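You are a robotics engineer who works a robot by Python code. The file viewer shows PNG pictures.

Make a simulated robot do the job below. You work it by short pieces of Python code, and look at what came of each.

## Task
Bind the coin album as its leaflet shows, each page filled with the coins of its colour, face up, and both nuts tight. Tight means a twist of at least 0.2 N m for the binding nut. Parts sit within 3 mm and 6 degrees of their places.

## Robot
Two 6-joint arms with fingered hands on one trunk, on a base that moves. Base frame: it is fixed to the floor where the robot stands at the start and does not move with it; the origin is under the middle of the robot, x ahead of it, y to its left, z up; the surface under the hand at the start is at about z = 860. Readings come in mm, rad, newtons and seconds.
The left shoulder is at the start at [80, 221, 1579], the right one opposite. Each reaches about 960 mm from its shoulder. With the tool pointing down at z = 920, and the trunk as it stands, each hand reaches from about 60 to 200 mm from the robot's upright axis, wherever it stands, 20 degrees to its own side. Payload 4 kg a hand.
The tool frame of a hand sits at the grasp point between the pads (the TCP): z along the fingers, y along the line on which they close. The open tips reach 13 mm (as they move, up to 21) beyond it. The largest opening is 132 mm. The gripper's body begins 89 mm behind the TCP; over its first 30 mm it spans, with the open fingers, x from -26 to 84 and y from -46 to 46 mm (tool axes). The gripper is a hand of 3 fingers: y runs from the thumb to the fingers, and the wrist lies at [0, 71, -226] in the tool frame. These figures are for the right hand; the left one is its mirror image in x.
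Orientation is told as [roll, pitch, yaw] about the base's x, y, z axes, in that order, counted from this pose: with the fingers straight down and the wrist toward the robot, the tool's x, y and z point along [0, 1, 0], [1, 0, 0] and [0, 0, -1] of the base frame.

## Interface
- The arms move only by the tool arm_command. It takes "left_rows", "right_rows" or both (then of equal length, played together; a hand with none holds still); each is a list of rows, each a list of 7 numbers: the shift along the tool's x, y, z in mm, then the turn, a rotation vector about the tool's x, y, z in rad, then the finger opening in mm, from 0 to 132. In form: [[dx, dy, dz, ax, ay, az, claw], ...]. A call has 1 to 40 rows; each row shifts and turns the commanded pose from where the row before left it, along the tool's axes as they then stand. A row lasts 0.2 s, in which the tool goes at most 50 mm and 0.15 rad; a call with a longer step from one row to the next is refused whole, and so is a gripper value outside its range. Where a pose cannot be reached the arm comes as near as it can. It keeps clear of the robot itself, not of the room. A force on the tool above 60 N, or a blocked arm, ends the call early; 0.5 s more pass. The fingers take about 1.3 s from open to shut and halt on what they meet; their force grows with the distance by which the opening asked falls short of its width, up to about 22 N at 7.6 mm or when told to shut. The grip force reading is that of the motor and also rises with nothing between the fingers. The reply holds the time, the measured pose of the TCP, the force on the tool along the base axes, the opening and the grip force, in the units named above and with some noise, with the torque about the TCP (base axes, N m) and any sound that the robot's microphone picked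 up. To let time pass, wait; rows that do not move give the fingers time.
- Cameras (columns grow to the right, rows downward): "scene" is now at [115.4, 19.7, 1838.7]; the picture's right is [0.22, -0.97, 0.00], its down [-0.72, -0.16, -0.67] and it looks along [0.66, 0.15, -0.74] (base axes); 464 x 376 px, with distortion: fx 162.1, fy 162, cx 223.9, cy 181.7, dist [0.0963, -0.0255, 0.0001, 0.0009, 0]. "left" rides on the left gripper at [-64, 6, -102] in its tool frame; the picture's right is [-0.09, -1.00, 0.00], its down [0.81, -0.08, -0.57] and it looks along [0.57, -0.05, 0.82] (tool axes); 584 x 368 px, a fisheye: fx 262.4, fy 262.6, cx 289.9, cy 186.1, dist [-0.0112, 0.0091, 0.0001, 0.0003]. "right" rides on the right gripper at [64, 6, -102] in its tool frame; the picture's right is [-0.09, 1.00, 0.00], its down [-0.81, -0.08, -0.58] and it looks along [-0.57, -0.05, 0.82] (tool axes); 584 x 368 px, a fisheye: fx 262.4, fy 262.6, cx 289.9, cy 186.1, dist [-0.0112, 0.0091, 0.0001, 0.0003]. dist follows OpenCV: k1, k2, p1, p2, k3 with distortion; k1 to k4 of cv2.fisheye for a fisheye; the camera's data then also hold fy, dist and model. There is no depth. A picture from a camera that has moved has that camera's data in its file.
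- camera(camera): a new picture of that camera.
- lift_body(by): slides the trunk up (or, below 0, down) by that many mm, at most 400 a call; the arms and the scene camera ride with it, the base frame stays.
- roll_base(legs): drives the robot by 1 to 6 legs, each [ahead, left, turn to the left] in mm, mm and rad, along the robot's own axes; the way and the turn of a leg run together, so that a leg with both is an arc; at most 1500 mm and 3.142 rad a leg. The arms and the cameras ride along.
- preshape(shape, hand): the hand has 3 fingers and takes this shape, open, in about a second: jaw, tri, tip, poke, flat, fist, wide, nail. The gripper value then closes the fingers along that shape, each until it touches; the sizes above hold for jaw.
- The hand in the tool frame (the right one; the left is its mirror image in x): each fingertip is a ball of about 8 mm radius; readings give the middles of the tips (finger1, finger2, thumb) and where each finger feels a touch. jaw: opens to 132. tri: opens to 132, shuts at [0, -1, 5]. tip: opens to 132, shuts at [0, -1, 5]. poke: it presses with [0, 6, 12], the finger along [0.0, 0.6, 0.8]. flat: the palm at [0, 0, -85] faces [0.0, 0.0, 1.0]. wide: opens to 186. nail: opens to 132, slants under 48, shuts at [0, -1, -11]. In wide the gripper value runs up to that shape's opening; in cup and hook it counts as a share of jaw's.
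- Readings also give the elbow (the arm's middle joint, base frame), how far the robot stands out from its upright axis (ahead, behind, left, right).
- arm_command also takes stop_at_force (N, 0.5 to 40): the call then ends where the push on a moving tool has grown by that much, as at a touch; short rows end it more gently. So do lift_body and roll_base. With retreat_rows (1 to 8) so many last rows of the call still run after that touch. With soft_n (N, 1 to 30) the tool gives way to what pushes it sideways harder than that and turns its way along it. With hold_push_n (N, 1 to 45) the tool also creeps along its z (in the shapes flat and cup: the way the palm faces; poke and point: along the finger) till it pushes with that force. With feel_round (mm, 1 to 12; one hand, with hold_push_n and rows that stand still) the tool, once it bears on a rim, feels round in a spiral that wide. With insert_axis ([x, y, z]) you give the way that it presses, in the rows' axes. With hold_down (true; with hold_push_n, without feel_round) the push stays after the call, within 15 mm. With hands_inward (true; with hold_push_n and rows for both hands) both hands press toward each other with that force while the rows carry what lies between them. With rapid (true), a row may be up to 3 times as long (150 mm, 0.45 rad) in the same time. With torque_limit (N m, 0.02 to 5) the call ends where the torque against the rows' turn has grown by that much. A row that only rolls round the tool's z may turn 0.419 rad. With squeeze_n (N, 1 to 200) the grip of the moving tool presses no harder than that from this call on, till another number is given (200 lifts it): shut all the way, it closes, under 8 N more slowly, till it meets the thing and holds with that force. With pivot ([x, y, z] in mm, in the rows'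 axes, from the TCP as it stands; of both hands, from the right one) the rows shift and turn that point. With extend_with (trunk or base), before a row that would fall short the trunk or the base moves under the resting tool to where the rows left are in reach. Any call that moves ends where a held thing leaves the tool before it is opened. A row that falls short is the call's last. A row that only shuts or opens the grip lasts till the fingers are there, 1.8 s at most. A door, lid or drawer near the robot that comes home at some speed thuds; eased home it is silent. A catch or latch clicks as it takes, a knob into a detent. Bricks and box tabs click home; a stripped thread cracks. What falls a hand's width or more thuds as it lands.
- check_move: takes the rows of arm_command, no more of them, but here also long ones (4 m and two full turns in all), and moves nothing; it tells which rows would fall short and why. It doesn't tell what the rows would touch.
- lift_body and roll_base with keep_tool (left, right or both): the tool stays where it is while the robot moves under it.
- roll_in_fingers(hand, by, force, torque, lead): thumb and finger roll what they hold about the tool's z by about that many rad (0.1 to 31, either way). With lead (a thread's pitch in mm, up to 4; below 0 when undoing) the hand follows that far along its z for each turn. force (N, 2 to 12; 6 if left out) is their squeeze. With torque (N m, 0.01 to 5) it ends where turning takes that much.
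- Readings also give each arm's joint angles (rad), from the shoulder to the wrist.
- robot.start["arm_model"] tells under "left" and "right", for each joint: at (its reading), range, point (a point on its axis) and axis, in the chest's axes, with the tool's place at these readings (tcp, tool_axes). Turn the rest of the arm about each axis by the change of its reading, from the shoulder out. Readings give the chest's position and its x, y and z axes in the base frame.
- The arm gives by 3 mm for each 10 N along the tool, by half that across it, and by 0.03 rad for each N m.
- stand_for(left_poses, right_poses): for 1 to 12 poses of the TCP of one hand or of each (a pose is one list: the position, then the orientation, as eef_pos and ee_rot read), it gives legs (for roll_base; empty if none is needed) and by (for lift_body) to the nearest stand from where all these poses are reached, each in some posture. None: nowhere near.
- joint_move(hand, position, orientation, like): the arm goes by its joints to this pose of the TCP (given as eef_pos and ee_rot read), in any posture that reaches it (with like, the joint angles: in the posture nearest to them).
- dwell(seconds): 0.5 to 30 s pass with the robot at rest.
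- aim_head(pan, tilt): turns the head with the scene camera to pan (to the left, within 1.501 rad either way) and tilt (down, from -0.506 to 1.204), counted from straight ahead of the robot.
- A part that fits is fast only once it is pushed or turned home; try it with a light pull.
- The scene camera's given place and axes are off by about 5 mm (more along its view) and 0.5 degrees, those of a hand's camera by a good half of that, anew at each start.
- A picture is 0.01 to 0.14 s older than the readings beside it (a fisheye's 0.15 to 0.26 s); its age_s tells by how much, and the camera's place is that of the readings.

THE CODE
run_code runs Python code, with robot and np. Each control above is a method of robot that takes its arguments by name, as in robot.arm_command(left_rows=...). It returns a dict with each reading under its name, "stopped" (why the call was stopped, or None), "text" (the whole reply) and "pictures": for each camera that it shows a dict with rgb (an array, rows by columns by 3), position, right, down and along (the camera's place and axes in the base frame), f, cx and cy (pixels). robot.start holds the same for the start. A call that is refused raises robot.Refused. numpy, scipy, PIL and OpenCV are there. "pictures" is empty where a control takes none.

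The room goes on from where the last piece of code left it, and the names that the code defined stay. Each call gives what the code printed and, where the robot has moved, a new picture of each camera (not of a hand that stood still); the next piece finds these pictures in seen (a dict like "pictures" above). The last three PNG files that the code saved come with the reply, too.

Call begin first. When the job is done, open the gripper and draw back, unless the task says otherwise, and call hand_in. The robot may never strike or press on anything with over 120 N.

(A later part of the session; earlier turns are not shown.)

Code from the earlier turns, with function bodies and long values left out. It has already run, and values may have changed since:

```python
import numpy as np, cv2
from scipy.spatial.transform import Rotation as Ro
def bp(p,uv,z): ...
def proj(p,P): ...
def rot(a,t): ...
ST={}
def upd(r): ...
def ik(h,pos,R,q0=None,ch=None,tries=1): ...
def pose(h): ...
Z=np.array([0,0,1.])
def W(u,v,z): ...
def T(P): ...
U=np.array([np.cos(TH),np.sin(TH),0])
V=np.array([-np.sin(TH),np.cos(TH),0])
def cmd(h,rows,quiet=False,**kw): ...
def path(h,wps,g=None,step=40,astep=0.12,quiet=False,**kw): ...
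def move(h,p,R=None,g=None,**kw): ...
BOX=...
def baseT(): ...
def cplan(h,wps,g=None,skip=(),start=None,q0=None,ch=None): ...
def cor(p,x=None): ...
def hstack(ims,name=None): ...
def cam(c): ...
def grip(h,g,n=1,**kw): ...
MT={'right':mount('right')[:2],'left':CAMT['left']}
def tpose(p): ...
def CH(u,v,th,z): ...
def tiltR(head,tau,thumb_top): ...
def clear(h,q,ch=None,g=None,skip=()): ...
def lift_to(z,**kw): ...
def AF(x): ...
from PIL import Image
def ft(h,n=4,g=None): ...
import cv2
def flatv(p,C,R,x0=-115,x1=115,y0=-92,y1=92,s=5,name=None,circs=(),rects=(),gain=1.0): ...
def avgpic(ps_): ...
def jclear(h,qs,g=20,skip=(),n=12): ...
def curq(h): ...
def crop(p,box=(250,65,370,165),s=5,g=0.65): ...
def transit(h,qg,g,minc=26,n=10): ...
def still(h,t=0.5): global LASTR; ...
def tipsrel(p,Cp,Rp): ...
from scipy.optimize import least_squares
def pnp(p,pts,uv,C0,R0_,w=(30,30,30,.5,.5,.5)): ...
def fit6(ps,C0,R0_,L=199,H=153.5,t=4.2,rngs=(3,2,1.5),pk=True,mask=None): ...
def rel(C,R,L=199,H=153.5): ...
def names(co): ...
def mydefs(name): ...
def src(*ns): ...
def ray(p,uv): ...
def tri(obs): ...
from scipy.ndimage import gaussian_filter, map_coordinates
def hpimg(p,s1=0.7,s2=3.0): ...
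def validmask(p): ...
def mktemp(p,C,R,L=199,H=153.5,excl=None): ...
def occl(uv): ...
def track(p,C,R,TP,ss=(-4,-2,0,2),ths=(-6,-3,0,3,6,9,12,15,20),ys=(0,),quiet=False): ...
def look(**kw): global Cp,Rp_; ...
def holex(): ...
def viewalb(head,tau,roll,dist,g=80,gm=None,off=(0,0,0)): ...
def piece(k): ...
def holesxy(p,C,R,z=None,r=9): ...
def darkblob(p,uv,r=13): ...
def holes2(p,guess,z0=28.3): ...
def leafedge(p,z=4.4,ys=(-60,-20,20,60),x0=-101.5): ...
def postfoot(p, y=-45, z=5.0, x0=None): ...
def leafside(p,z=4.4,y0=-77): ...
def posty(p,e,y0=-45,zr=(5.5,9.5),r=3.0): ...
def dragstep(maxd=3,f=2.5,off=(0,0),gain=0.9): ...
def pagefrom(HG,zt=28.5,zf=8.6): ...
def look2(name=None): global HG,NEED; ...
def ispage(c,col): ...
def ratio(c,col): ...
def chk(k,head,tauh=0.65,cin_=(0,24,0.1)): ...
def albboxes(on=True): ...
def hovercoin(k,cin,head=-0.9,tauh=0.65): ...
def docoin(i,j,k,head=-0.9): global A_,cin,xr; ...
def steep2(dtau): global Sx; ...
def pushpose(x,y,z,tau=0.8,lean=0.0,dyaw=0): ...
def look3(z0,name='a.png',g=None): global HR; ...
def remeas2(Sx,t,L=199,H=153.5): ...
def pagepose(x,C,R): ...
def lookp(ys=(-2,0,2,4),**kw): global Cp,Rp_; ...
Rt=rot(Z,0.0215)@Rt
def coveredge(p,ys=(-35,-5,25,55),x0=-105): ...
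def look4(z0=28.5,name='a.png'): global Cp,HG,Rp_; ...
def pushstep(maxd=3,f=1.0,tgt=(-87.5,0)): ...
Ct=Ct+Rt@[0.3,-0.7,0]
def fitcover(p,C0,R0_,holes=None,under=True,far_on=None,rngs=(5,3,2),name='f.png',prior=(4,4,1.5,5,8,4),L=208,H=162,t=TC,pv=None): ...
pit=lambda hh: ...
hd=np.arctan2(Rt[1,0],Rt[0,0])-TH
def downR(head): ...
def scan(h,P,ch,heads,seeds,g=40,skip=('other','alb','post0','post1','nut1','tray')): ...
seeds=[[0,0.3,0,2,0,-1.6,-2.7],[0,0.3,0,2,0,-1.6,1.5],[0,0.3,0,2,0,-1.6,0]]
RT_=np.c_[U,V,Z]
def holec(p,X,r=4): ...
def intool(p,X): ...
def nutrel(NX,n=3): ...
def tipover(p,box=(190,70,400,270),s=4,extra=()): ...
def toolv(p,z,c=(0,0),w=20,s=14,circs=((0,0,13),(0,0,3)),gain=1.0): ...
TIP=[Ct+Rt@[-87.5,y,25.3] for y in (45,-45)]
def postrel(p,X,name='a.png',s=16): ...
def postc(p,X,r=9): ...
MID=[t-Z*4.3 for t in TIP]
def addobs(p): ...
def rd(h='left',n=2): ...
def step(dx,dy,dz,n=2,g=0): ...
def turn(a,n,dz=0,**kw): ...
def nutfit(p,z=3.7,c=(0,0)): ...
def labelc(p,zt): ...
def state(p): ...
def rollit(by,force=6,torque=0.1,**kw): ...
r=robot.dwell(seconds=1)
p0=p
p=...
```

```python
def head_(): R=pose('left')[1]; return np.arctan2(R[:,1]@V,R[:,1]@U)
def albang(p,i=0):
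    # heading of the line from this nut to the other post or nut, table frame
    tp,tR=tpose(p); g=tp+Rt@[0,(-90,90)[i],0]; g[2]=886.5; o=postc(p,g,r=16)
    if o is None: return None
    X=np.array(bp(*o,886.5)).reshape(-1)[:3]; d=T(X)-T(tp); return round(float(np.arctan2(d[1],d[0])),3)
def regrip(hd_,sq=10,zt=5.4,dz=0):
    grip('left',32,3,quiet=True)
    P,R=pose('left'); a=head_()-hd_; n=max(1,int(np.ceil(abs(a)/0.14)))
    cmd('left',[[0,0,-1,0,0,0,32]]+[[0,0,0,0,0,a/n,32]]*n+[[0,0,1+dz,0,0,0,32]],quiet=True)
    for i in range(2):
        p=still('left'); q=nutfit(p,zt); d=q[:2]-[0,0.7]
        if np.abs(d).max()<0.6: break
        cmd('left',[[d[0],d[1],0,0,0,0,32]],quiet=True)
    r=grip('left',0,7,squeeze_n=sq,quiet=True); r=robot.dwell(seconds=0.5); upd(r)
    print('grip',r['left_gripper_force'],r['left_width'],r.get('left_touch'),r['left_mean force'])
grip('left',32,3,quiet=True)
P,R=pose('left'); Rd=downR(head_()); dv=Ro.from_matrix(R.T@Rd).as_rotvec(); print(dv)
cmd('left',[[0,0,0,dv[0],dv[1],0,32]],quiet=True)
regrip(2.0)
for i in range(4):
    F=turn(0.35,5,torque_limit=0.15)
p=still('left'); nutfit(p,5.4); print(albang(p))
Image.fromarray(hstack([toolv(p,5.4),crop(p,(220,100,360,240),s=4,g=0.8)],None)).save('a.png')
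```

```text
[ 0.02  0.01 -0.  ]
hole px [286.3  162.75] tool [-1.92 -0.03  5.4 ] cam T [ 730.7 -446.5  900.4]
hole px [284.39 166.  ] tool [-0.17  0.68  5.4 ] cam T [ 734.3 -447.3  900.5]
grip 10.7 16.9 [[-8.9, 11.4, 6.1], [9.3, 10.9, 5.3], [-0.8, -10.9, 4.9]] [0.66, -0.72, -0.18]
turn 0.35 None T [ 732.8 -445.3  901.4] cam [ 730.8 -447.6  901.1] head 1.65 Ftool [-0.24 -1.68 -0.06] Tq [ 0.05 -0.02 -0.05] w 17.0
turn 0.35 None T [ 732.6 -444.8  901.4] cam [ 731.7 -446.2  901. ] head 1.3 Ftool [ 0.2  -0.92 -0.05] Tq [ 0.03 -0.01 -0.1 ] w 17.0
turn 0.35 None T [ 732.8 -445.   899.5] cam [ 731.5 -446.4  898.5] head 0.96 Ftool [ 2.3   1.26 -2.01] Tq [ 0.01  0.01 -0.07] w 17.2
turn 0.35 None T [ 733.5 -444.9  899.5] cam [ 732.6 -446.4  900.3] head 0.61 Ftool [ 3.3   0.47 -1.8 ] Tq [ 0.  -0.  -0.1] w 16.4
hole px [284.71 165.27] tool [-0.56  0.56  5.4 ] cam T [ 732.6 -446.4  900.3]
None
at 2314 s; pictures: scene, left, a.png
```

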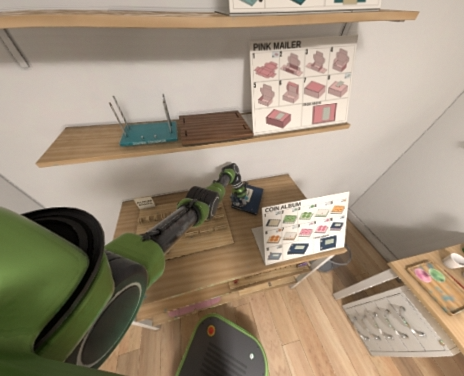

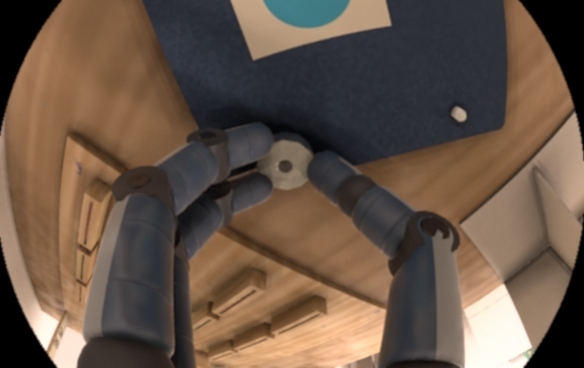

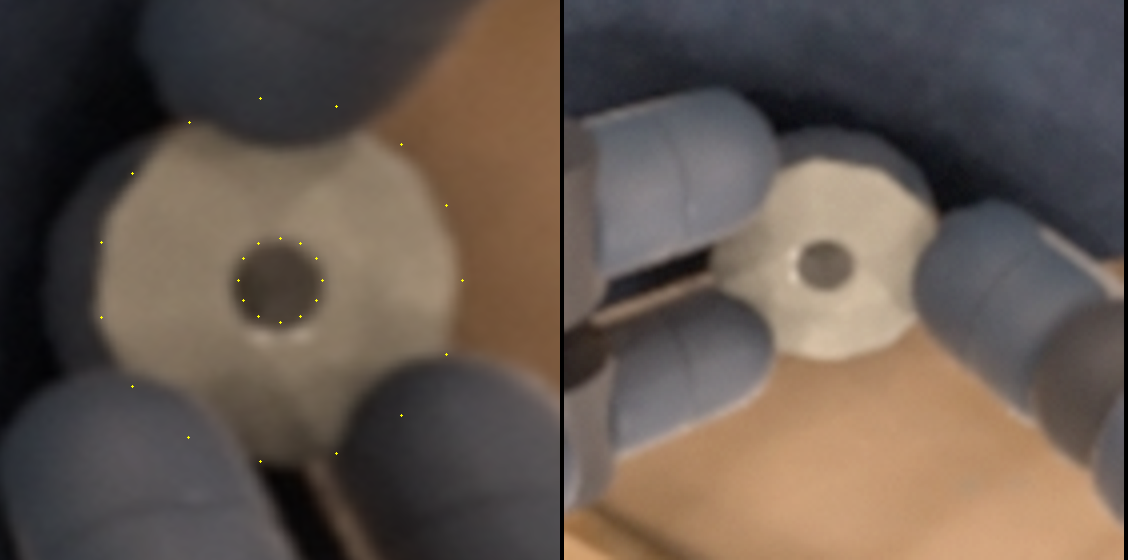

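```python
def other(p,uv,z=887.5):
    pc=cor(p); X=np.array(bp(pc,np.array(uv,float),z)).reshape(-1)[:3]; o=postc(p,X); 
    return X if o is None else np.array(bp(*o,z)).reshape(-1)[:3]
X1=other(p,(459,114)); tp,tR=tpose(p); N0=tp+tR@[-0.5,0.6,0]; d=T(X1)-T(N0); print(T(X1),T(N0),np.linalg.norm(d[:2]),'a',np.arctan2(-d[1],-d[0]))
def setalb(N,X,i=0):
    global Ct,Rt,TIP,MID,hd
    ey=(N-X)*(1,-1)[i]; ey[2]=0; ey/=np.linalg.norm(ey); Rt=np.c_[np.cross(ey,Z),ey,Z]
    Ct=N-Rt@[-87.5,(45,-45)[i],0]; Ct[2]=864.8; TIP=[Ct+Rt@[-87.5,y,25.3] for y in (45,-45)]; MID=[t-Z*3.3 for t in TIP]; hd=np.arctan2(Rt[:,0]@V,Rt[:,0]@U); albboxes()
    print('album centre',np.round(T(Ct),1),'a',round(hd+np.pi/2,3))
setalb(N0,X1)
regrip(2.0)
for i in range(4):
    F=turn(0.35,5,torque_limit=0.2)
p=still('left'); q=nutfit(p,5.4); tp,tR=tpose(p); o=postc(p,MID[1],r=14)
if o is not None: setalb(tp+tR@q,np.array(bp(*o,887.5)).reshape(-1)[:3])
Image.fromarray(hstack([toolv(p,5.4),crop(p,(220,100,360,240),s=4,g=0.8)],None)).save('a.png')
```

```text
[ 684.85 -521.88  887.5 ] [ 733.39 -446.46  900.28] 89.69030568561224 a 0.9989620470970263
album centre [ 782.6 -531.7  864.8] a 0.999
hole px [288.24 162.97] tool [-1.88 -0.89  5.4 ] cam T [ 730.8 -447.3  899.9]
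hole px [284.35 167.34] tool [0.52 0.64 5.4 ] cam T [ 735.1 -448.2  900.8]
grip 7.0 17.6 [[-8.5, 11.1, 5.5], [8.0, 12.7, 5.6], [1.2, -9.9, 4.6]] [0.95, -0.13, -0.18]
turn 0.35 None T [ 737.6 -447.1  898.6] cam [ 736.6 -447.7  900.4] head 1.65 Ftool [-2.39 -2.78 -1.67] Tq [ 0.02 -0.01 -0.07] w 18.1
turn 0.35 None T [ 735.4 -446.2  900.7] cam [ 734.  -448.1  900. ] head 1.31 Ftool [ 1.35 -0.24 -0.27] Tq [ 0.03  0.   -0.07] w 18.4
turn 0.35 None T [ 735.  -446.4  900.7] cam [ 734.9 -446.7  900.7] head 0.96 Ftool [ 2.19  1.17 -2.36] Tq [ 0.02  0.01 -0.14] w 17.1
turn 0.35 None T [ 737.1 -446.5  899. ] cam [ 734.9 -447.   900.4] head 0.61 Ftool [ 2.27 -0.39 -3.11] Tq [ 0.03  0.04 -0.12] w 17.3
hole px [282.5  166.36] tool [0.09 1.5  5.4 ] cam T [ 734.9 -447.   900.4]
album centre [ 783.7 -532.2  864.8] a 0.98
at 2336 s; pictures: scene, left, a.png
```

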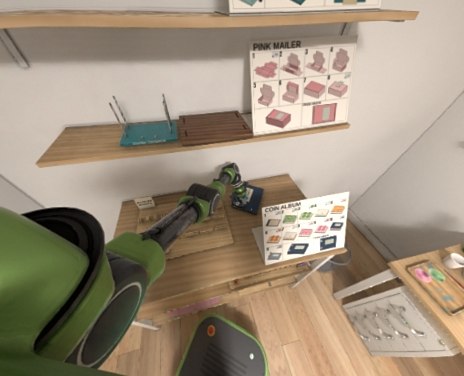

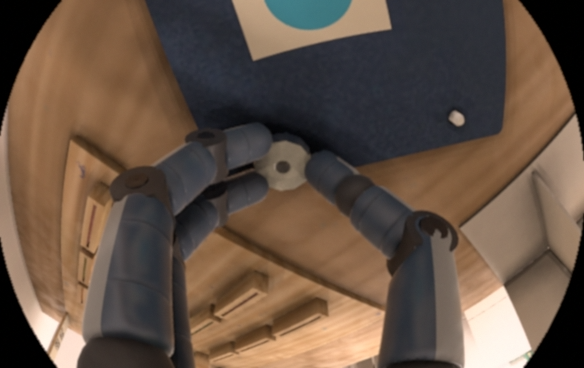

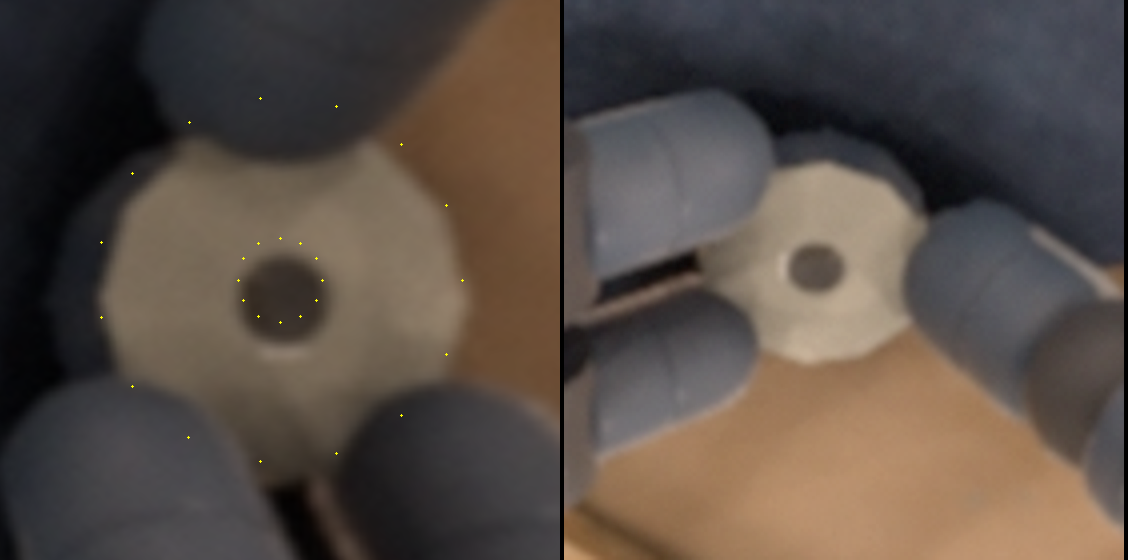

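```python
def facet(p,zt=5.4):
    tp,tR=tpose(p); pc,uv=holec(p,tp+tR@[0,0.7,zt],r=6); ot=tR.T@(np.array(pc['position'])-tp); dt=tR.T@ray(pc,uv)[0]; q=ot+dt*(zt-ot[2])/dt[2]
    th=np.radians(np.r_[np.arange(-58,22,1.5),np.arange(158,238,1.5)]); rs=np.arange(10.5,15.5,0.1)
    Pn=tp+(q+np.stack([np.cos(th)[:,None]*rs,np.sin(th)[:,None]*rs,0*th[:,None]*rs],-1))@tR.T
    uv=proj(pc,Pn.reshape(-1,3)).reshape(Pn.shape[:2]+(2,)).astype(np.float32); im=cv2.remap(pc['rgb'].astype(np.float32),uv[...,0],uv[...,1],cv2.INTER_CUBIC)
    f=im[...,2]+im[...,1]; d=np.clip(-np.gradient(gaussian_filter(f,(0.5,2)),axis=1),0,None)**3; r=(d*rs).sum(1)/d.sum(1); s=(np.cos(th)>0)*1.
    A=np.c_[np.cos(12*th),np.sin(12*th),s,1-s,s*np.sin(th),(1-s)*np.sin(th),s*np.cos(th),(1-s)*np.cos(th)]; c=np.linalg.lstsq(A,r,rcond=None)[0]
    return round(float(np.arctan2(c[1],c[0])/12),3),round(float(np.hypot(c[0],c[1])),2),np.round(q[:2],1)
def albrel(p,i=0):
    tp,tR=tpose(p); o=postc(p,MID[1-i],r=14)
    if o is None: return None
    d=(T(tp)-T(np.array(bp(*o,887.5)).reshape(-1)[:3]))*(1,-1)[i]; return round(float(np.arctan2(d[1],d[0])),3)
def tturn(a,n=2,i=0,dz=0,**kw):
    r=cmd('left',[[0,0,dz/n,0,0,a/n,0]]*n,quiet=True,**kw); T0=np.array(r['left_wrist_torque'])[2]; snd=[l for l in r['text'].split('\n') if 'sound' in l]
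    F,Tq,_,_=ft('left',2); P,R=pose('left'); p=avgpic([cam('left') for _ in range(2)])
    print('head',round(head_(),2),'stop',(r['stopped'] or '')[:30],'F',np.round(R.T@F,1),'Tz',T0,round(Tq[2],3),'gf',ST['left_gripper_force'],'facet',facet(p),'alb',albrel(p,i),snd); return p,Tq[2],r
regrip(1.45,sq=200); grip('left',0,3,quiet=True)
p=avgpic([cam('left') for _ in range(2)]); print(facet(p),albrel(p),ft('left',3)[1],ST['left_gripper_force'])
for k in range(6):
    p,tz,r=tturn(0.12,torque_limit=0.25)
    if tz>0.25: break
Image.fromarray(hstack([toolv(p,5.4),crop(p,(220,100,360,240),s=4,g=0.8)],None)).save('a.png')
```

```text
hole px [285.39 162.89] tool [-1.81  0.37  5.4 ] cam T [ 735.  -447.7  899.5]
hole px [285.39 166.45] tool [0.02 0.21 5.4 ] cam T [ 737.  -447.4  900.8]
grip 22.1 16.2 [[-8.1, 11.1, 5.2], [8.2, 11.6, 4.9], [0.2, -10.7, 3.9]] [0.88, -1.48, 0.33]
(-0.193, 0.18, array([0.4, 1.2])) None [0.02 0.01 0.02] 22.1
head 1.34 stop  F [0.4 1.4 0.2] Tz 0.18 0.155 gf 22.2 facet (-0.238, 0.2, array([0.4, 1. ])) alb None []
head 1.22 stop  F [ 0.6  1.7 -0.1] Tz 0.18 0.17 gf 21.5 facet (-0.25, 0.18, array([0.1, 1.2])) alb 0.974 []
head 1.1 stop  F [-0.   0.3  0.2] Tz 0.19 0.195 gf 21.9 facet (-0.259, 0.2, array([0.4, 1. ])) alb 0.98 []
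head 0.98 stop  F [ 1.5  1.9 -0.1] Tz 0.16 0.18 gf 22.4 facet (0.259, 0.19, array([0.4, 0.7])) alb 0.99 []
head 0.86 stop  F [ 0.   1.9 -0. ] Tz 0.18 0.2 gf 21.9 facet (0.238, 0.17, array([0.1, 0.8])) alb 0.991 []
head 0.74 stop  F [ 1.8  1.4 -0. ] Tz 0.22 0.21 gf 21.9 facet (0.25, 0.19, array([0.3, 0.8])) alb 0.981 []
at 2358 s; pictures: scene, left, a.png
```

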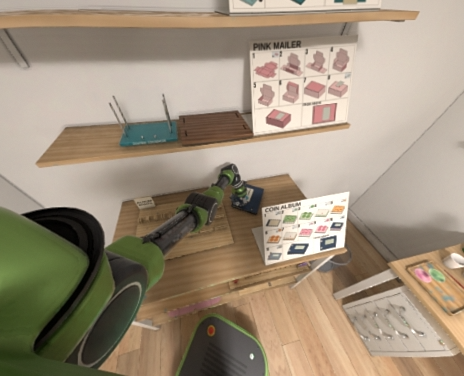

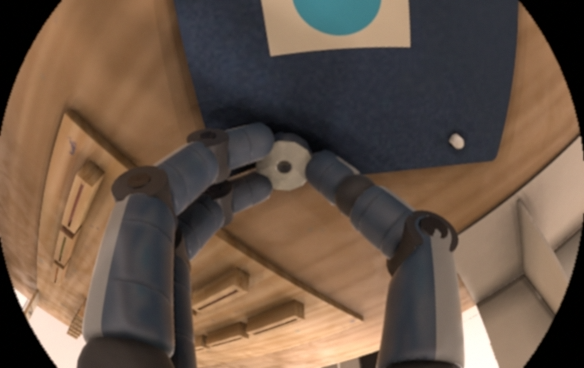

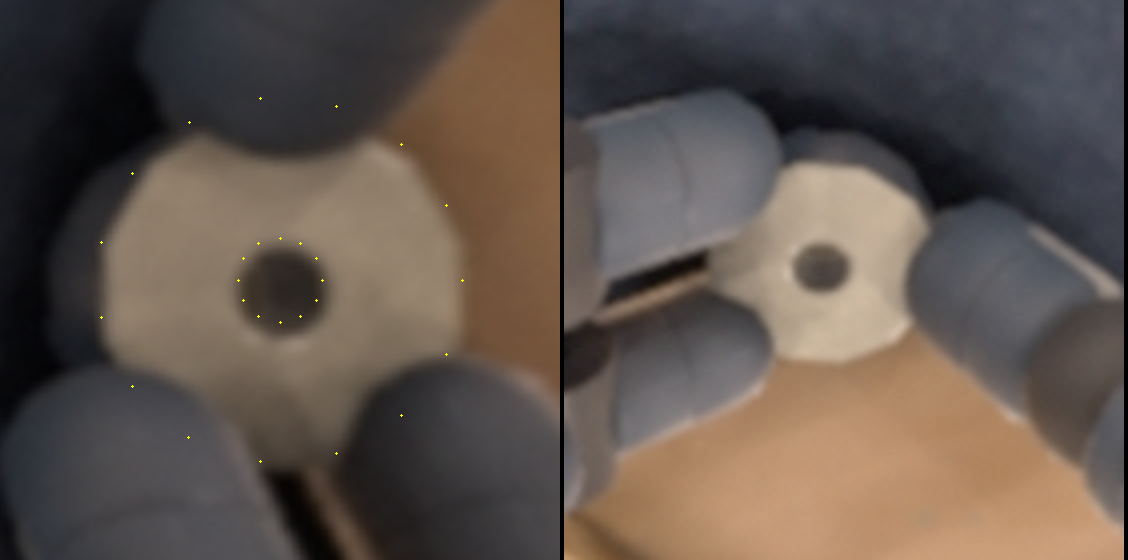

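```python
regrip(1.7,sq=200); grip('left',0,3,quiet=True)
p=avgpic([cam('left') for _ in range(2)]); print(facet(p),albrel(p),ft('left',3)[1],ST['left_gripper_force'])
for k in range(8):
    p,tz,r=tturn(0.13,torque_limit=0.33)
    if tz>0.3: break
Image.fromarray(hstack([toolv(p,5.4),crop(p,(220,100,360,240),s=4,g=0.8)],None)).save('a.png')
```

```text
hole px [285.86 161.68] tool [-2.44  0.21  5.4 ] cam T [ 735.5 -448.8  899.9]
hole px [285.88 166.64] tool [ 0.1  -0.01  5.4 ] cam T [ 737.3 -448.8  899.8]
grip 15.6 16.0 [[-7.9, 10.4, 5.2], [7.5, 12.2, 4.8], [0.2, -9.7, 3.6]] [0.81, -0.78, -0.63]
(0.163, 0.16, array([1.3, 1.1])) 0.937 [-0.   -0.02  0.  ] 15.1
head 1.57 stop  F [0.3 0.2 0.1] Tz 0.15 0.12 gf 21.6 facet (0.038, 0.12, array([0.7, 1.7])) alb None []
head 1.44 stop  F [ 0.4 -1.2 -0.1] Tz 0.18 0.225 gf 22.1 facet (0.003, 0.14, array([0.3, 1.6])) alb None []
head 1.31 stop  F [0.6 1.4 0. ] Tz 0.2 0.205 gf 22.2 facet (-0.005, 0.16, array([0.3, 1.7])) alb None []
head 1.18 stop  F [0.7 1.4 0.2] Tz 0.23 0.195 gf 22.0 facet (-0.023, 0.15, array([0.2, 1.5])) alb 0.964 []
head 1.06 stop  F [ 0.7  0.5 -0.5] Tz 0.23 0.21 gf 22.7 facet (-0.03, 0.13, array([-0.1,  1.1])) alb 0.963 []
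code392:6: RuntimeWarning: invalid value encountered in divide
  f=im[...,2]+im[...,1]; d=np.clip(-np.gradient(gaussian_filter(f,(0.5,2)),axis=1),0,None)**3; r=(d*rs).sum(1)/d.sum(1); s=(np.cos(th)>0)*1.
head 0.92 stop  F [ 1.4  2.4 -5.9] Tz 0.24 0.095 gf 21.9 facet (nan, nan, array([-0.5, -1.2])) alb 0.952 []
head 0.79 stop  F [  3.4   1.1 -10.3] Tz 0.29 0.24 gf 22.1 facet (nan, nan, array([-0.5, -0.8])) alb 0.951 []
head 0.66 stop  F [  5.6   0.2 -12.5] Tz 0.27 0.255 gf 22.2 facet (nan, nan, array([-0.8, -1.3])) alb 0.951 []
at 2384 s; pictures: scene, left, a.png
```

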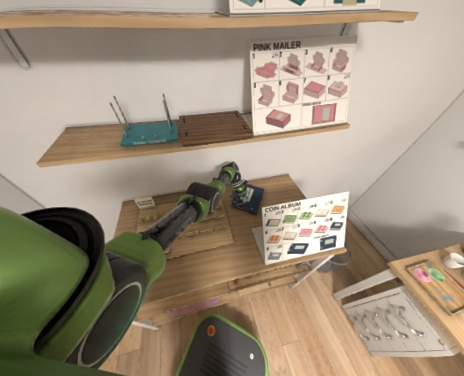

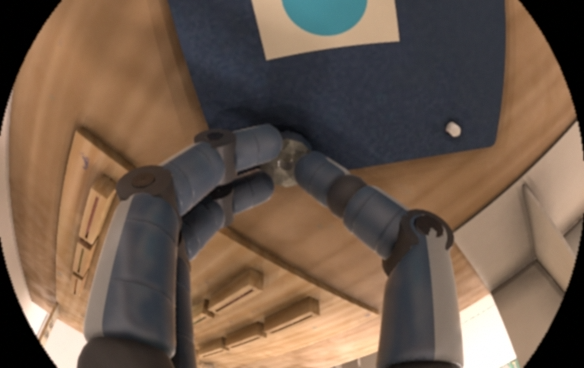

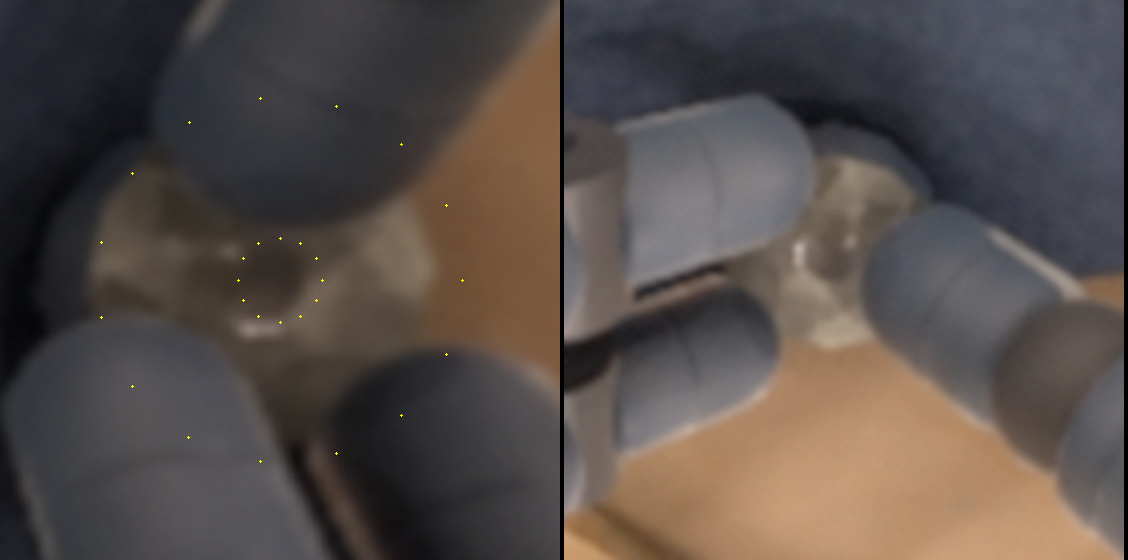

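```python
grip('left',34,3,quiet=True)
p=still('left'); q=nutfit(p,5.4); tp,tR=tpose(p); o=postc(p,MID[1],r=14)
if o is not None: setalb(tp+tR@q,np.array(bp(*o,887.5)).reshape(-1)[:3])
print(facet(p))
cmd('left',[[0,0,-10,0,0,0,34]]*5,quiet=True)
P,R=pose('left')
src('sideplane')
for tau,roll,hd_ in ((0.45,0,-0.7),(0.4,-0.5,-0.7),(0.5,0,-0.9),(0.35,0,-0.6)):
    Rr=tiltR(hd_,tau,False)@rot([0,0,1],roll); c,M=MT['left']; al=Rr@np.array([0.57,-0.05,0.82])
    Pv=TIP[0]-al*150-Rr@c
    e,q,m=ik('left',Pv,Rr,np.array([-0.06,0.13,0,1.7,0.07,-1.51,-0.21])); print(tau,roll,hd_,np.round(T(Pv)),round(e,1),np.round(q,2),round(m,2),clear('left',q,g=34), 'elev',round(np.arcsin(-al[2]),2))
```

```text
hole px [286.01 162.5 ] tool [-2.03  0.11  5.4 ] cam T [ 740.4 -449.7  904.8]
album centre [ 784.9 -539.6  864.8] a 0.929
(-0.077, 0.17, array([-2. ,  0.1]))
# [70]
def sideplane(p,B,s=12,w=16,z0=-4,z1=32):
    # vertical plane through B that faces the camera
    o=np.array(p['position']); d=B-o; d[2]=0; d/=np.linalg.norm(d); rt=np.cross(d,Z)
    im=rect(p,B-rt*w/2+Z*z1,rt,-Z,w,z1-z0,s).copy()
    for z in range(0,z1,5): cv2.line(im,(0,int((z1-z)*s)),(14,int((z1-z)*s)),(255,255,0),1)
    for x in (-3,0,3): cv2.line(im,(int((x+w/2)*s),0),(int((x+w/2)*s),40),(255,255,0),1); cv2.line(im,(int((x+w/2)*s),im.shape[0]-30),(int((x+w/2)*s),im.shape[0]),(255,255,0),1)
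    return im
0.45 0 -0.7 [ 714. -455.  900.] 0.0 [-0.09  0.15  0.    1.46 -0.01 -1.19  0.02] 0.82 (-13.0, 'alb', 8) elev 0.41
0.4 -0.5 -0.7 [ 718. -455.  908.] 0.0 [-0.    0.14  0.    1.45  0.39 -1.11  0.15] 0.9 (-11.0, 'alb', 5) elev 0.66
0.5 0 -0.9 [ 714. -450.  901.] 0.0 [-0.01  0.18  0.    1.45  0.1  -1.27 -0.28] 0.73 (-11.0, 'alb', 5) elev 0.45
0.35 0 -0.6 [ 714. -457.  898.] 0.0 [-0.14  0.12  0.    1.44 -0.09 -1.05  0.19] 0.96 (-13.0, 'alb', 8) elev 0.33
at 2390 s; pictures: scene, left
```

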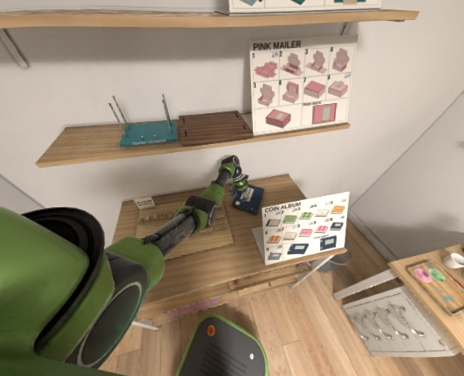

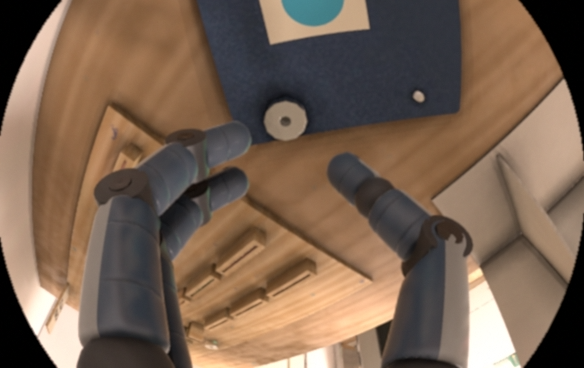

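```python
BOX['rack']=([580,-48,860],[795,135,912])
NB=W(554,-24,881)
ch=CH(*baseT(),ST['chest position'][2])
for hz in (5,70):
    for hd_,b in scan('left',NB+Z*hz,ch,[0.8,1.2,1.57,1.9,2.2,2.5,3.1],seeds[:2],skip=('tray','table','nut1')):
        print('  ',hz,round(hd_,2),None if b is None else (round(b[0],2),b[1],np.round(b[2],2).tolist()))
print(curq('left'))
```

```text
5 0.8 None
   5 1.2 None
   5 1.57 (np.float64(0.05), (4.0, 'rack', 4), [0.98, -0.15, 0.0, 1.94, 0.71, -1.96, 1.44])
   5 1.9 (np.float64(0.25), (8.0, 'rack', 5), [0.99, -0.21, 0.0, 2.0, 0.71, -1.76, 1.68])
   5 2.2 (np.float64(0.45), (-2.3, 'rack', 5), [0.98, -0.27, 0.0, 2.04, 0.66, -1.56, 1.91])
   5 2.5 (np.float64(0.48), (-11.0, 'rack', 5), [0.95, -0.32, 0.0, 2.09, 0.57, -1.36, 2.17])
   5 3.1 (np.float64(0.11), (-11.0, 'rack', 5), [0.81, -0.39, 0.0, 2.13, 0.16, -1.07, 2.89])
   70 0.8 None
   70 1.2 None
   70 1.57 None
   70 1.9 (np.float64(0.11), (30.4, 'rack', 2), [0.99, -0.18, 0.0, 2.16, 0.74, -1.9, 1.82])
   70 2.2 (np.float64(0.3), (27.8, 'rack', 2), [0.98, -0.24, 0.0, 2.21, 0.67, -1.71, 2.04])
   70 2.5 (np.float64(0.31), (26.5, 'rack', 2), [0.95, -0.29, 0.0, 2.25, 0.55, -1.52, 2.28])
   70 3.1 (np.float64(0.08), (26.0, 'rack', 2), [0.81, -0.36, 0.0, 2.3, 0.15, -1.26, 2.93])
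[ 0.05  0.83  0.    0.72  0.66 -1.77  1.29]
at 2390 s; pictures: none, as the robot has not moved
```

```python
lift_to(1530)
e,q,m=ik('left',NB+Z*70,downR(1.75),np.array([0.99,-0.18,0,2.0,0.74,-1.7,1.7])); print(e,q,m,jclear('left',[q],g=40))
transit('left',q,40)
still('left'); p=avgpic([cam('left') for _ in range(2)]); Image.fromarray(p['rgb']).resize((584*2,368*2),Image.BICUBIC).save('l.png')
flatv(p,NB,RT_,-45,60,-50,50,s=6,circs=[(0,0,13),(0,0,3)],gain=1.1,name='a.png');
```

```text
chest 1529.4 None
1.4328837392085192e-13 [ 0.96 -0.2   0.    1.94  0.71 -1.81  1.56] 0.20010805166364132 (13.2, 'rack', 0)
transit (14.9, 'shelf', 28) 3
Traceback (most recent call last):
  File "code396", line 3, in <module>
    transit('left',q,40)
    ~~~~~~~^^^^^^^^^^^^^
  File "code181", line 11, in transit
    assert best_[0][0]>=18,'no clear path'
           ^^^^^^^^^^^^^^^
AssertionError: no clear path
at 2392 s; pictures: scene, right, left
```

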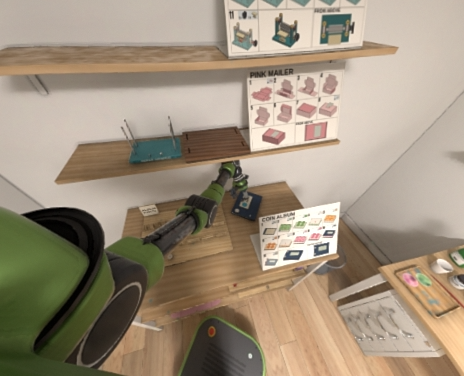

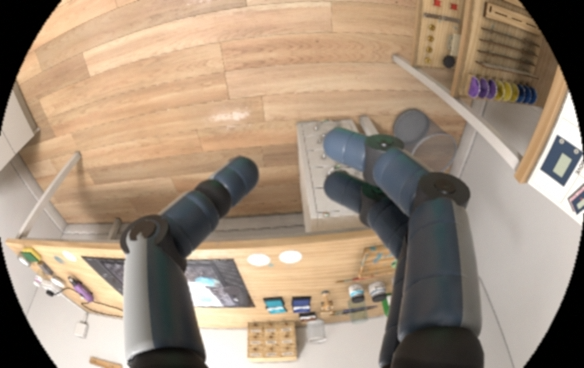

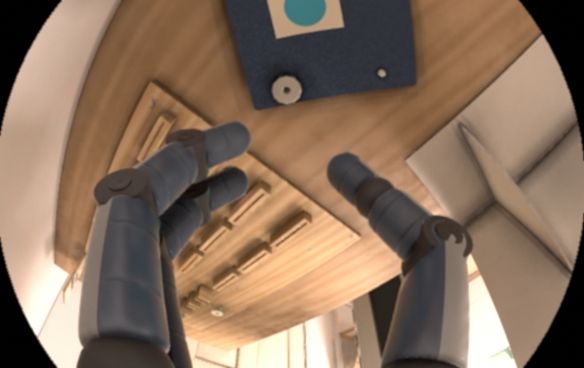

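```python
P,R=pose('left'); print(T(P))
wps=[(P-Z*55,R),(W(680,-330,975),downR(1.5)),(W(560,-120,965),downR(1.75)),(NB+Z*70,downR(1.75))]
for k in range(1,5): print(cplan('left',wps[:k],g=40,skip=()))
res=cplan('left',wps[1:],g=40,skip=('shelf',)); print(res)
assert res['err']<1 and res['clear'][0]>18
path('left',wps,g=40,quiet=True)
still('left'); p=avgpic([cam('left') for _ in range(2)]); Image.fromarray(p['rgb']).resize((584*2,368*2),Image.BICUBIC).save('l.png')
flatv(p,NB,RT_,-45,60,-50,50,s=6,circs=[(0,0,13),(0,0,3)],gain=1.1,name='a.png');
```

```text
[ 739.59 -448.25 1028.1 ]
{'err': np.float64(3.8), 'margin': np.float64(0.18), 'clear': (13.3, 'shelf', 27), 'q': array([ 0.05,  0.99,  0.  ,  0.21,  0.65, -1.49,  1.08]), 'jump': np.float64(0.27)}
{'err': np.float64(94.8), 'margin': np.float64(0.0), 'clear': (2.9, 'shelf', 27), 'q': array([ 0.21,  1.01,  0.  ,  0.03,  0.76, -1.29,  1.61]), 'jump': np.float64(0.27)}
{'err': np.float64(184.6), 'margin': np.float64(0.0), 'clear': (-8.0, 'hold10', 1), 'q': array([ 0.72,  0.82,  0.  ,  0.03,  0.8 , -1.64,  1.4 ]), 'jump': np.float64(0.27)}
{'err': np.float64(184.6), 'margin': np.float64(0.0), 'clear': (-12.0, 'rack', 6), 'q': array([ 1.02,  0.79,  0.  ,  0.03,  0.73, -1.75,  1.15]), 'jump': np.float64(0.27)}
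{'err': np.float64(0.0), 'margin': np.float64(0.2), 'clear': (31.0, 'rack', 1), 'q': array([ 0.96, -0.2 ,  0.  ,  1.94,  0.71, -1.81,  1.56]), 'jump': np.float64(0.17)}
at 2398 s; pictures: scene, left, l.png, a.png
```

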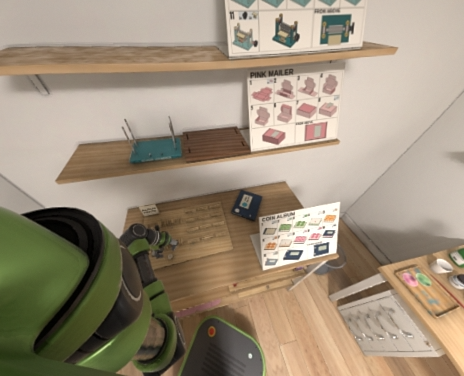

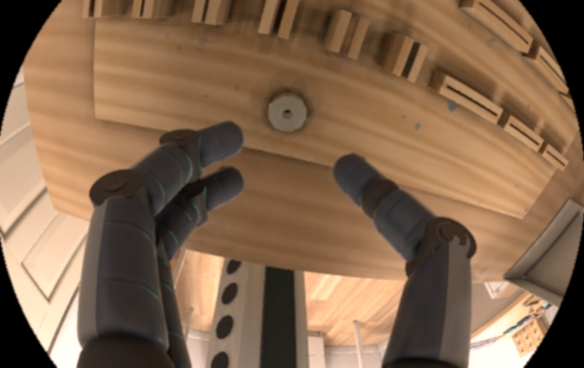

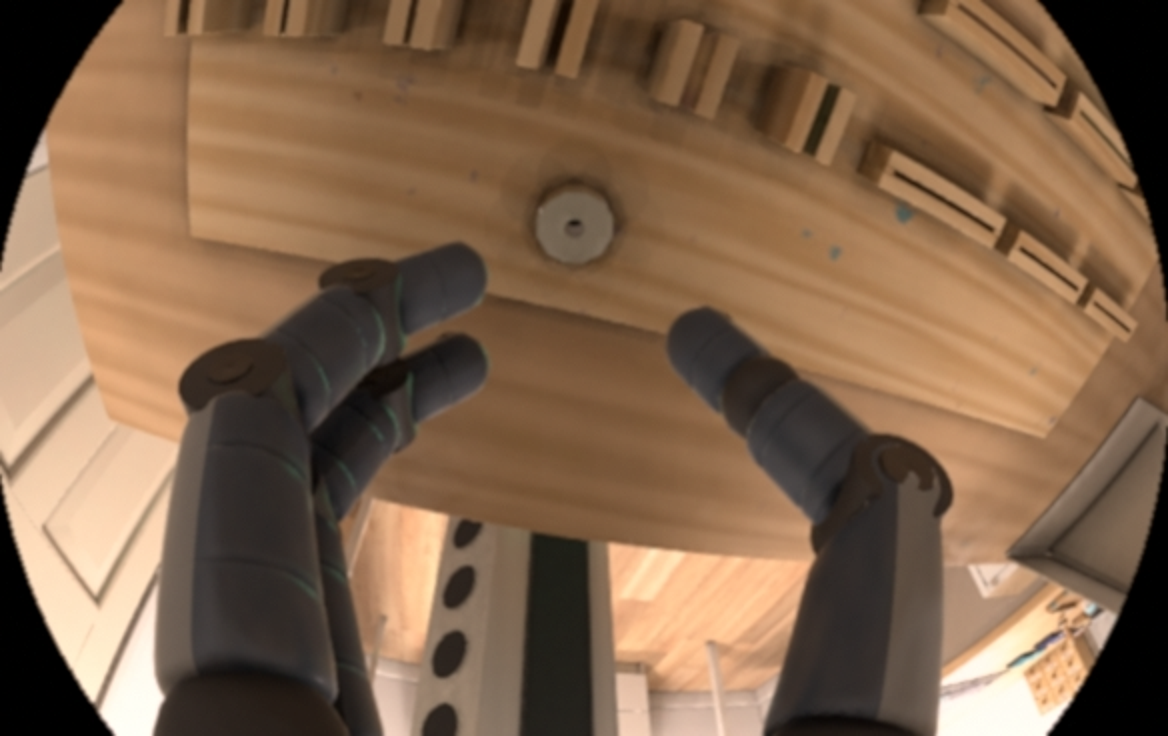

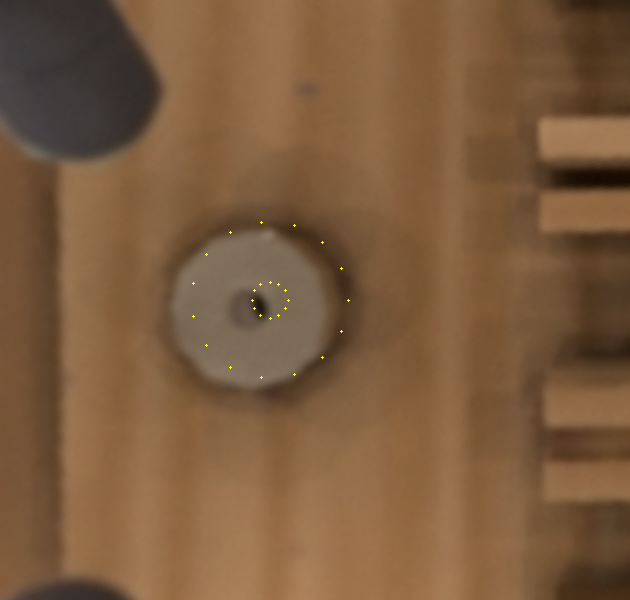

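```python
r=robot.dwell(seconds=0.5); upd(r); print(r['chest position'],r['stops so far'] if 'stops so far' in r else r['text'][-100:],curq('left'))
def ringc(p,X,sect=None):
    # centre of the nut's top outline on the level of X, in the tool frame
    tp,tR=tpose(p); pc=cor(p); q=tR.T@(X-tp); th=np.radians(np.arange(0,360,3.) if sect is None else sect); rs=np.arange(9.5,16.5,0.1)
    for it in range(3):
        Pn=tp+(q+np.stack([np.cos(th)[:,None]*rs,np.sin(th)[:,None]*rs,0*th[:,None]*rs],-1))@tR.T
        uv=proj(pc,Pn.reshape(-1,3)).reshape(Pn.shape[:2]+(2,)).astype(np.float32); im=cv2.remap(pc['rgb'].astype(np.float32),uv[...,0],uv[...,1],cv2.INTER_CUBIC)
        d=-np.gradient(gaussian_filter(im[...,2],(0.5,2)),axis=1); r=rs[d.argmax(1)]
        c=least_squares(lambda c:c[0]*np.cos(th)+c[1]*np.sin(th)+c[2]-r,[0,0,13],loss='cauchy',f_scale=0.3).x; q=q+[c[0],c[1],0]
    print('ring',np.round(q,2),'R',round(c[2],2),'T',np.round(T(tp+tR@q),1)); return q,tp+tR@q
q,NB=ringc(p,W(550.7,-25.3,881))
RN=downR(1.75); P=NB+Z*26-RN[:,1]*0.7
print(cplan('left',[(P,RN),(P-Z*22,RN)],g=36,skip=('nut1','tray','table')))
move('left',P,RN,g=36,quiet=True); grip('left',36,2,quiet=True)
p=still('left'); q,NB=ringc(p,NB)
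cmd('left',[[q[0]/2,(q[1]-0.9)/2,(q[2]-11)/2,0,0,0,36]]*2,quiet=True)
p=still('left'); q,NB=ringc(p,NB)
Image.fromarray(hstack([toolv(p,q[2]),crop(p,(200,80,380,240),s=3,g=0.8)],None)).save('a.png')
```

```text
[159.6, -119.6, 1529.3] 1 [ 0.98 -0.21  0.    1.96  0.72 -1.82  1.56]
ring [-0.74  0.15 72.97] R 12.89 T [550.5 -25.7 881. ]
{'err': np.float64(0.0), 'margin': np.float64(0.25), 'clear': (14.1, 'rack', 1), 'q': array([ 0.96, -0.2 ,  0.  ,  1.75,  0.69, -1.66,  1.44]), 'jump': np.float64(0.07)}
ring [-3.38  1.78 24.87] R 12.65 T [552.4 -25.3 881. ]
ring [ 0.43  1.02 11.69] R 13.37 T [551.1 -26.  881. ]
at 2402 s; pictures: scene, left, a.png
```

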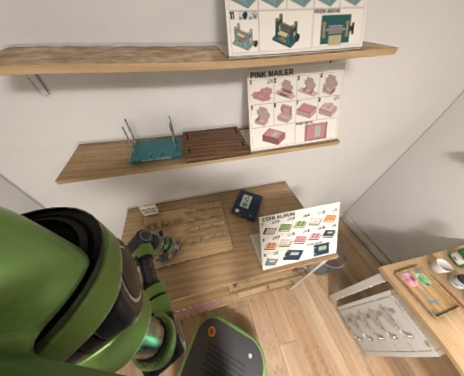

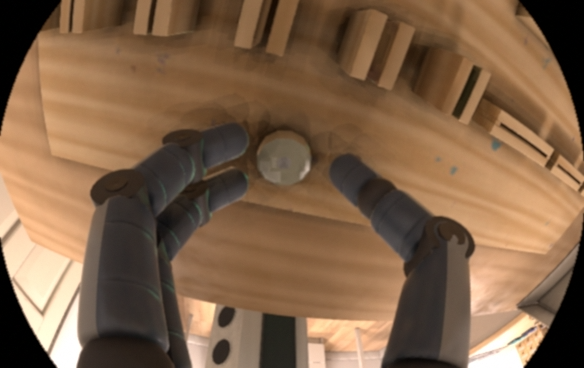

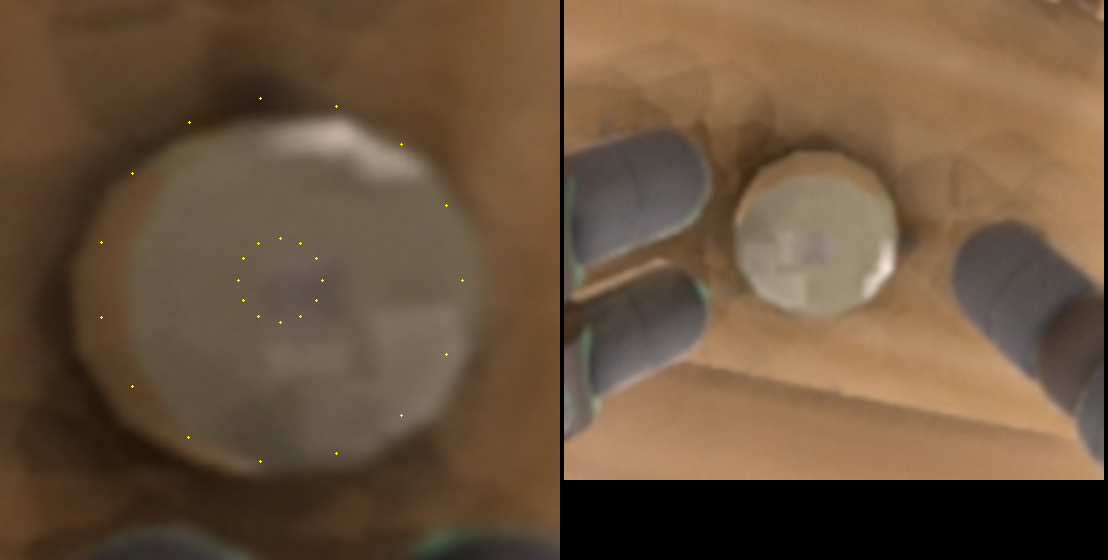

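```python
cmd('left',[[1.3,0.2,2.5,0,0,0,36],[0,0,2.5,0,0,0,36]],quiet=True)
def feel(g,n=12,d=0.5,fmax=1.5):
    for i in range(n):
        r=robot.dwell(seconds=0.5); upd(r); t=r.get('left_touch'); Fz=r['left_mean force'][2]
        if t is not None or Fz>fmax: print('touch',i,t,Fz,T(tpose(cam('left'))[0])); return True
        cmd('left',[[0,0,d,0,0,0,g]],quiet=True)
    print('no touch'); return False
feel(36)
for i in range(4):
    cmd('left',[[0,0,-0.5,0,0,0,36]],quiet=True); r=robot.dwell(seconds=0.5); upd(r); print(r.get('left_touch'),r['left_mean force'])
    if r.get('left_touch') is None: break
p=still('left'); print(T(tpose(p)[0]))
Image.fromarray(hstack([toolv(p,3.7),crop(p,(200,80,380,240),s=3,g=0.8)],None)).save('a.png')
```

```text
touch 8 [None, None, [1.8, -29.6, 13.7]] 0.27 [550.66 -25.92 884.67]
None [-0.03, 0.15, 0.11]
[551.04 -26.31 884.88]
at 2412 s; pictures: scene, left, a.png
```

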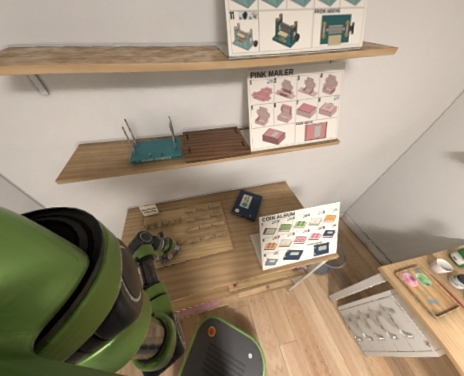

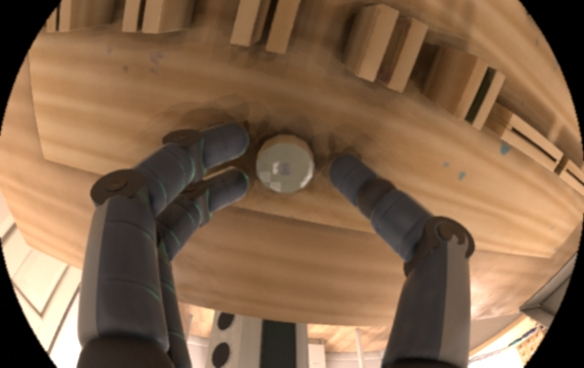

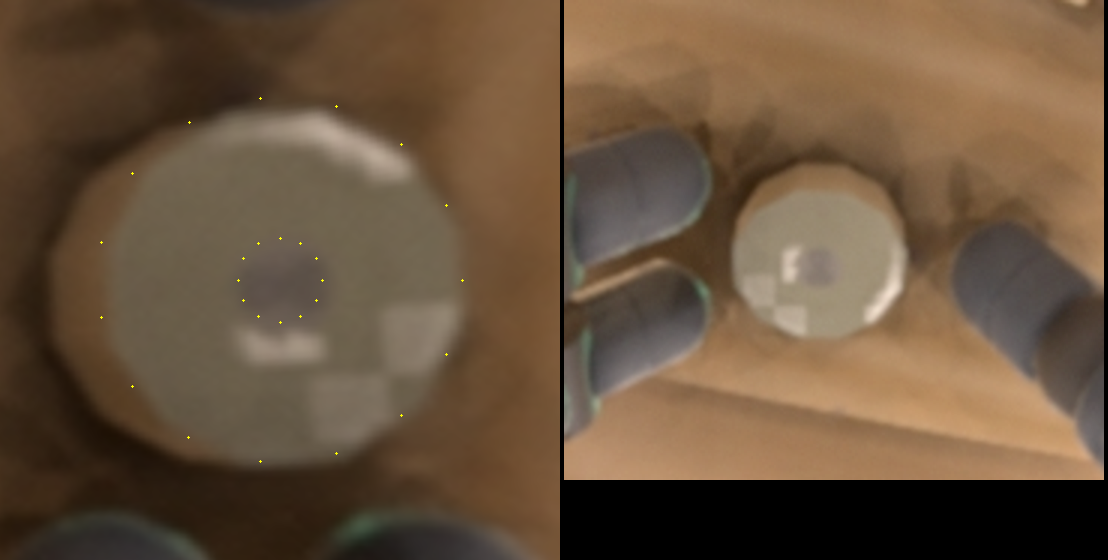

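```python
cmd('left',[[0,0,-0.4,0,0,0,36]],quiet=True)
r=grip('left',0,9,squeeze_n=6)
r=robot.dwell(seconds=0.5); upd(r); print(r['left_fingertips'],r.get('left_touch'),r['left_gripper_force'],r['left_width'])
t=r.get('left_touch')
if t and all(x is not None for x in t) and r['left_gripper_force']>4:
    cmd('left',[[0,0,-4,0,0,0,0]]*2+[[0,0,-8,0,0,0,0]]*7)
still('left'); p=avgpic([cam('left') for _ in range(3)])
Image.fromarray(hstack([toolv(p,3.7),crop(p,(200,80,380,240),s=3,g=0.8)],None)).save('a.png')
```

```text
t=2415.5 left T=[553.9 -25.9 885. ] rpy=[-0.002, 0.001, 1.751] F=[-0.  -0.   0.1] w=18.3 gf=5.6  left_touch=[[-7.7, 9.2, 3.6], [8.2, 13.1, 5.6], [1.7, -9.4, 4.2]]
[[-11.9, 15.0, 3.7], [12.1, 18.0, 5.5], [1.1, -17.1, 3.8]] [[-6.8, 9.6, 4.5], [7.1, 13.0, 4.8], [1.4, -9.8, 3.4]] 5.8 19.0
t=2418.3 left T=[552.2 -24.9 948.5] rpy=[-0.002, 0.001, 1.751] F=[-0.3 -1.  -0.8] w=19.0 gf=5.9  left_touch=[[-7.2, 9.5, 4.2], [8.4, 13.8, 5.1], [1.2, -9.5, 4.5]]
at 2419 s; pictures: scene, left, a.png
```

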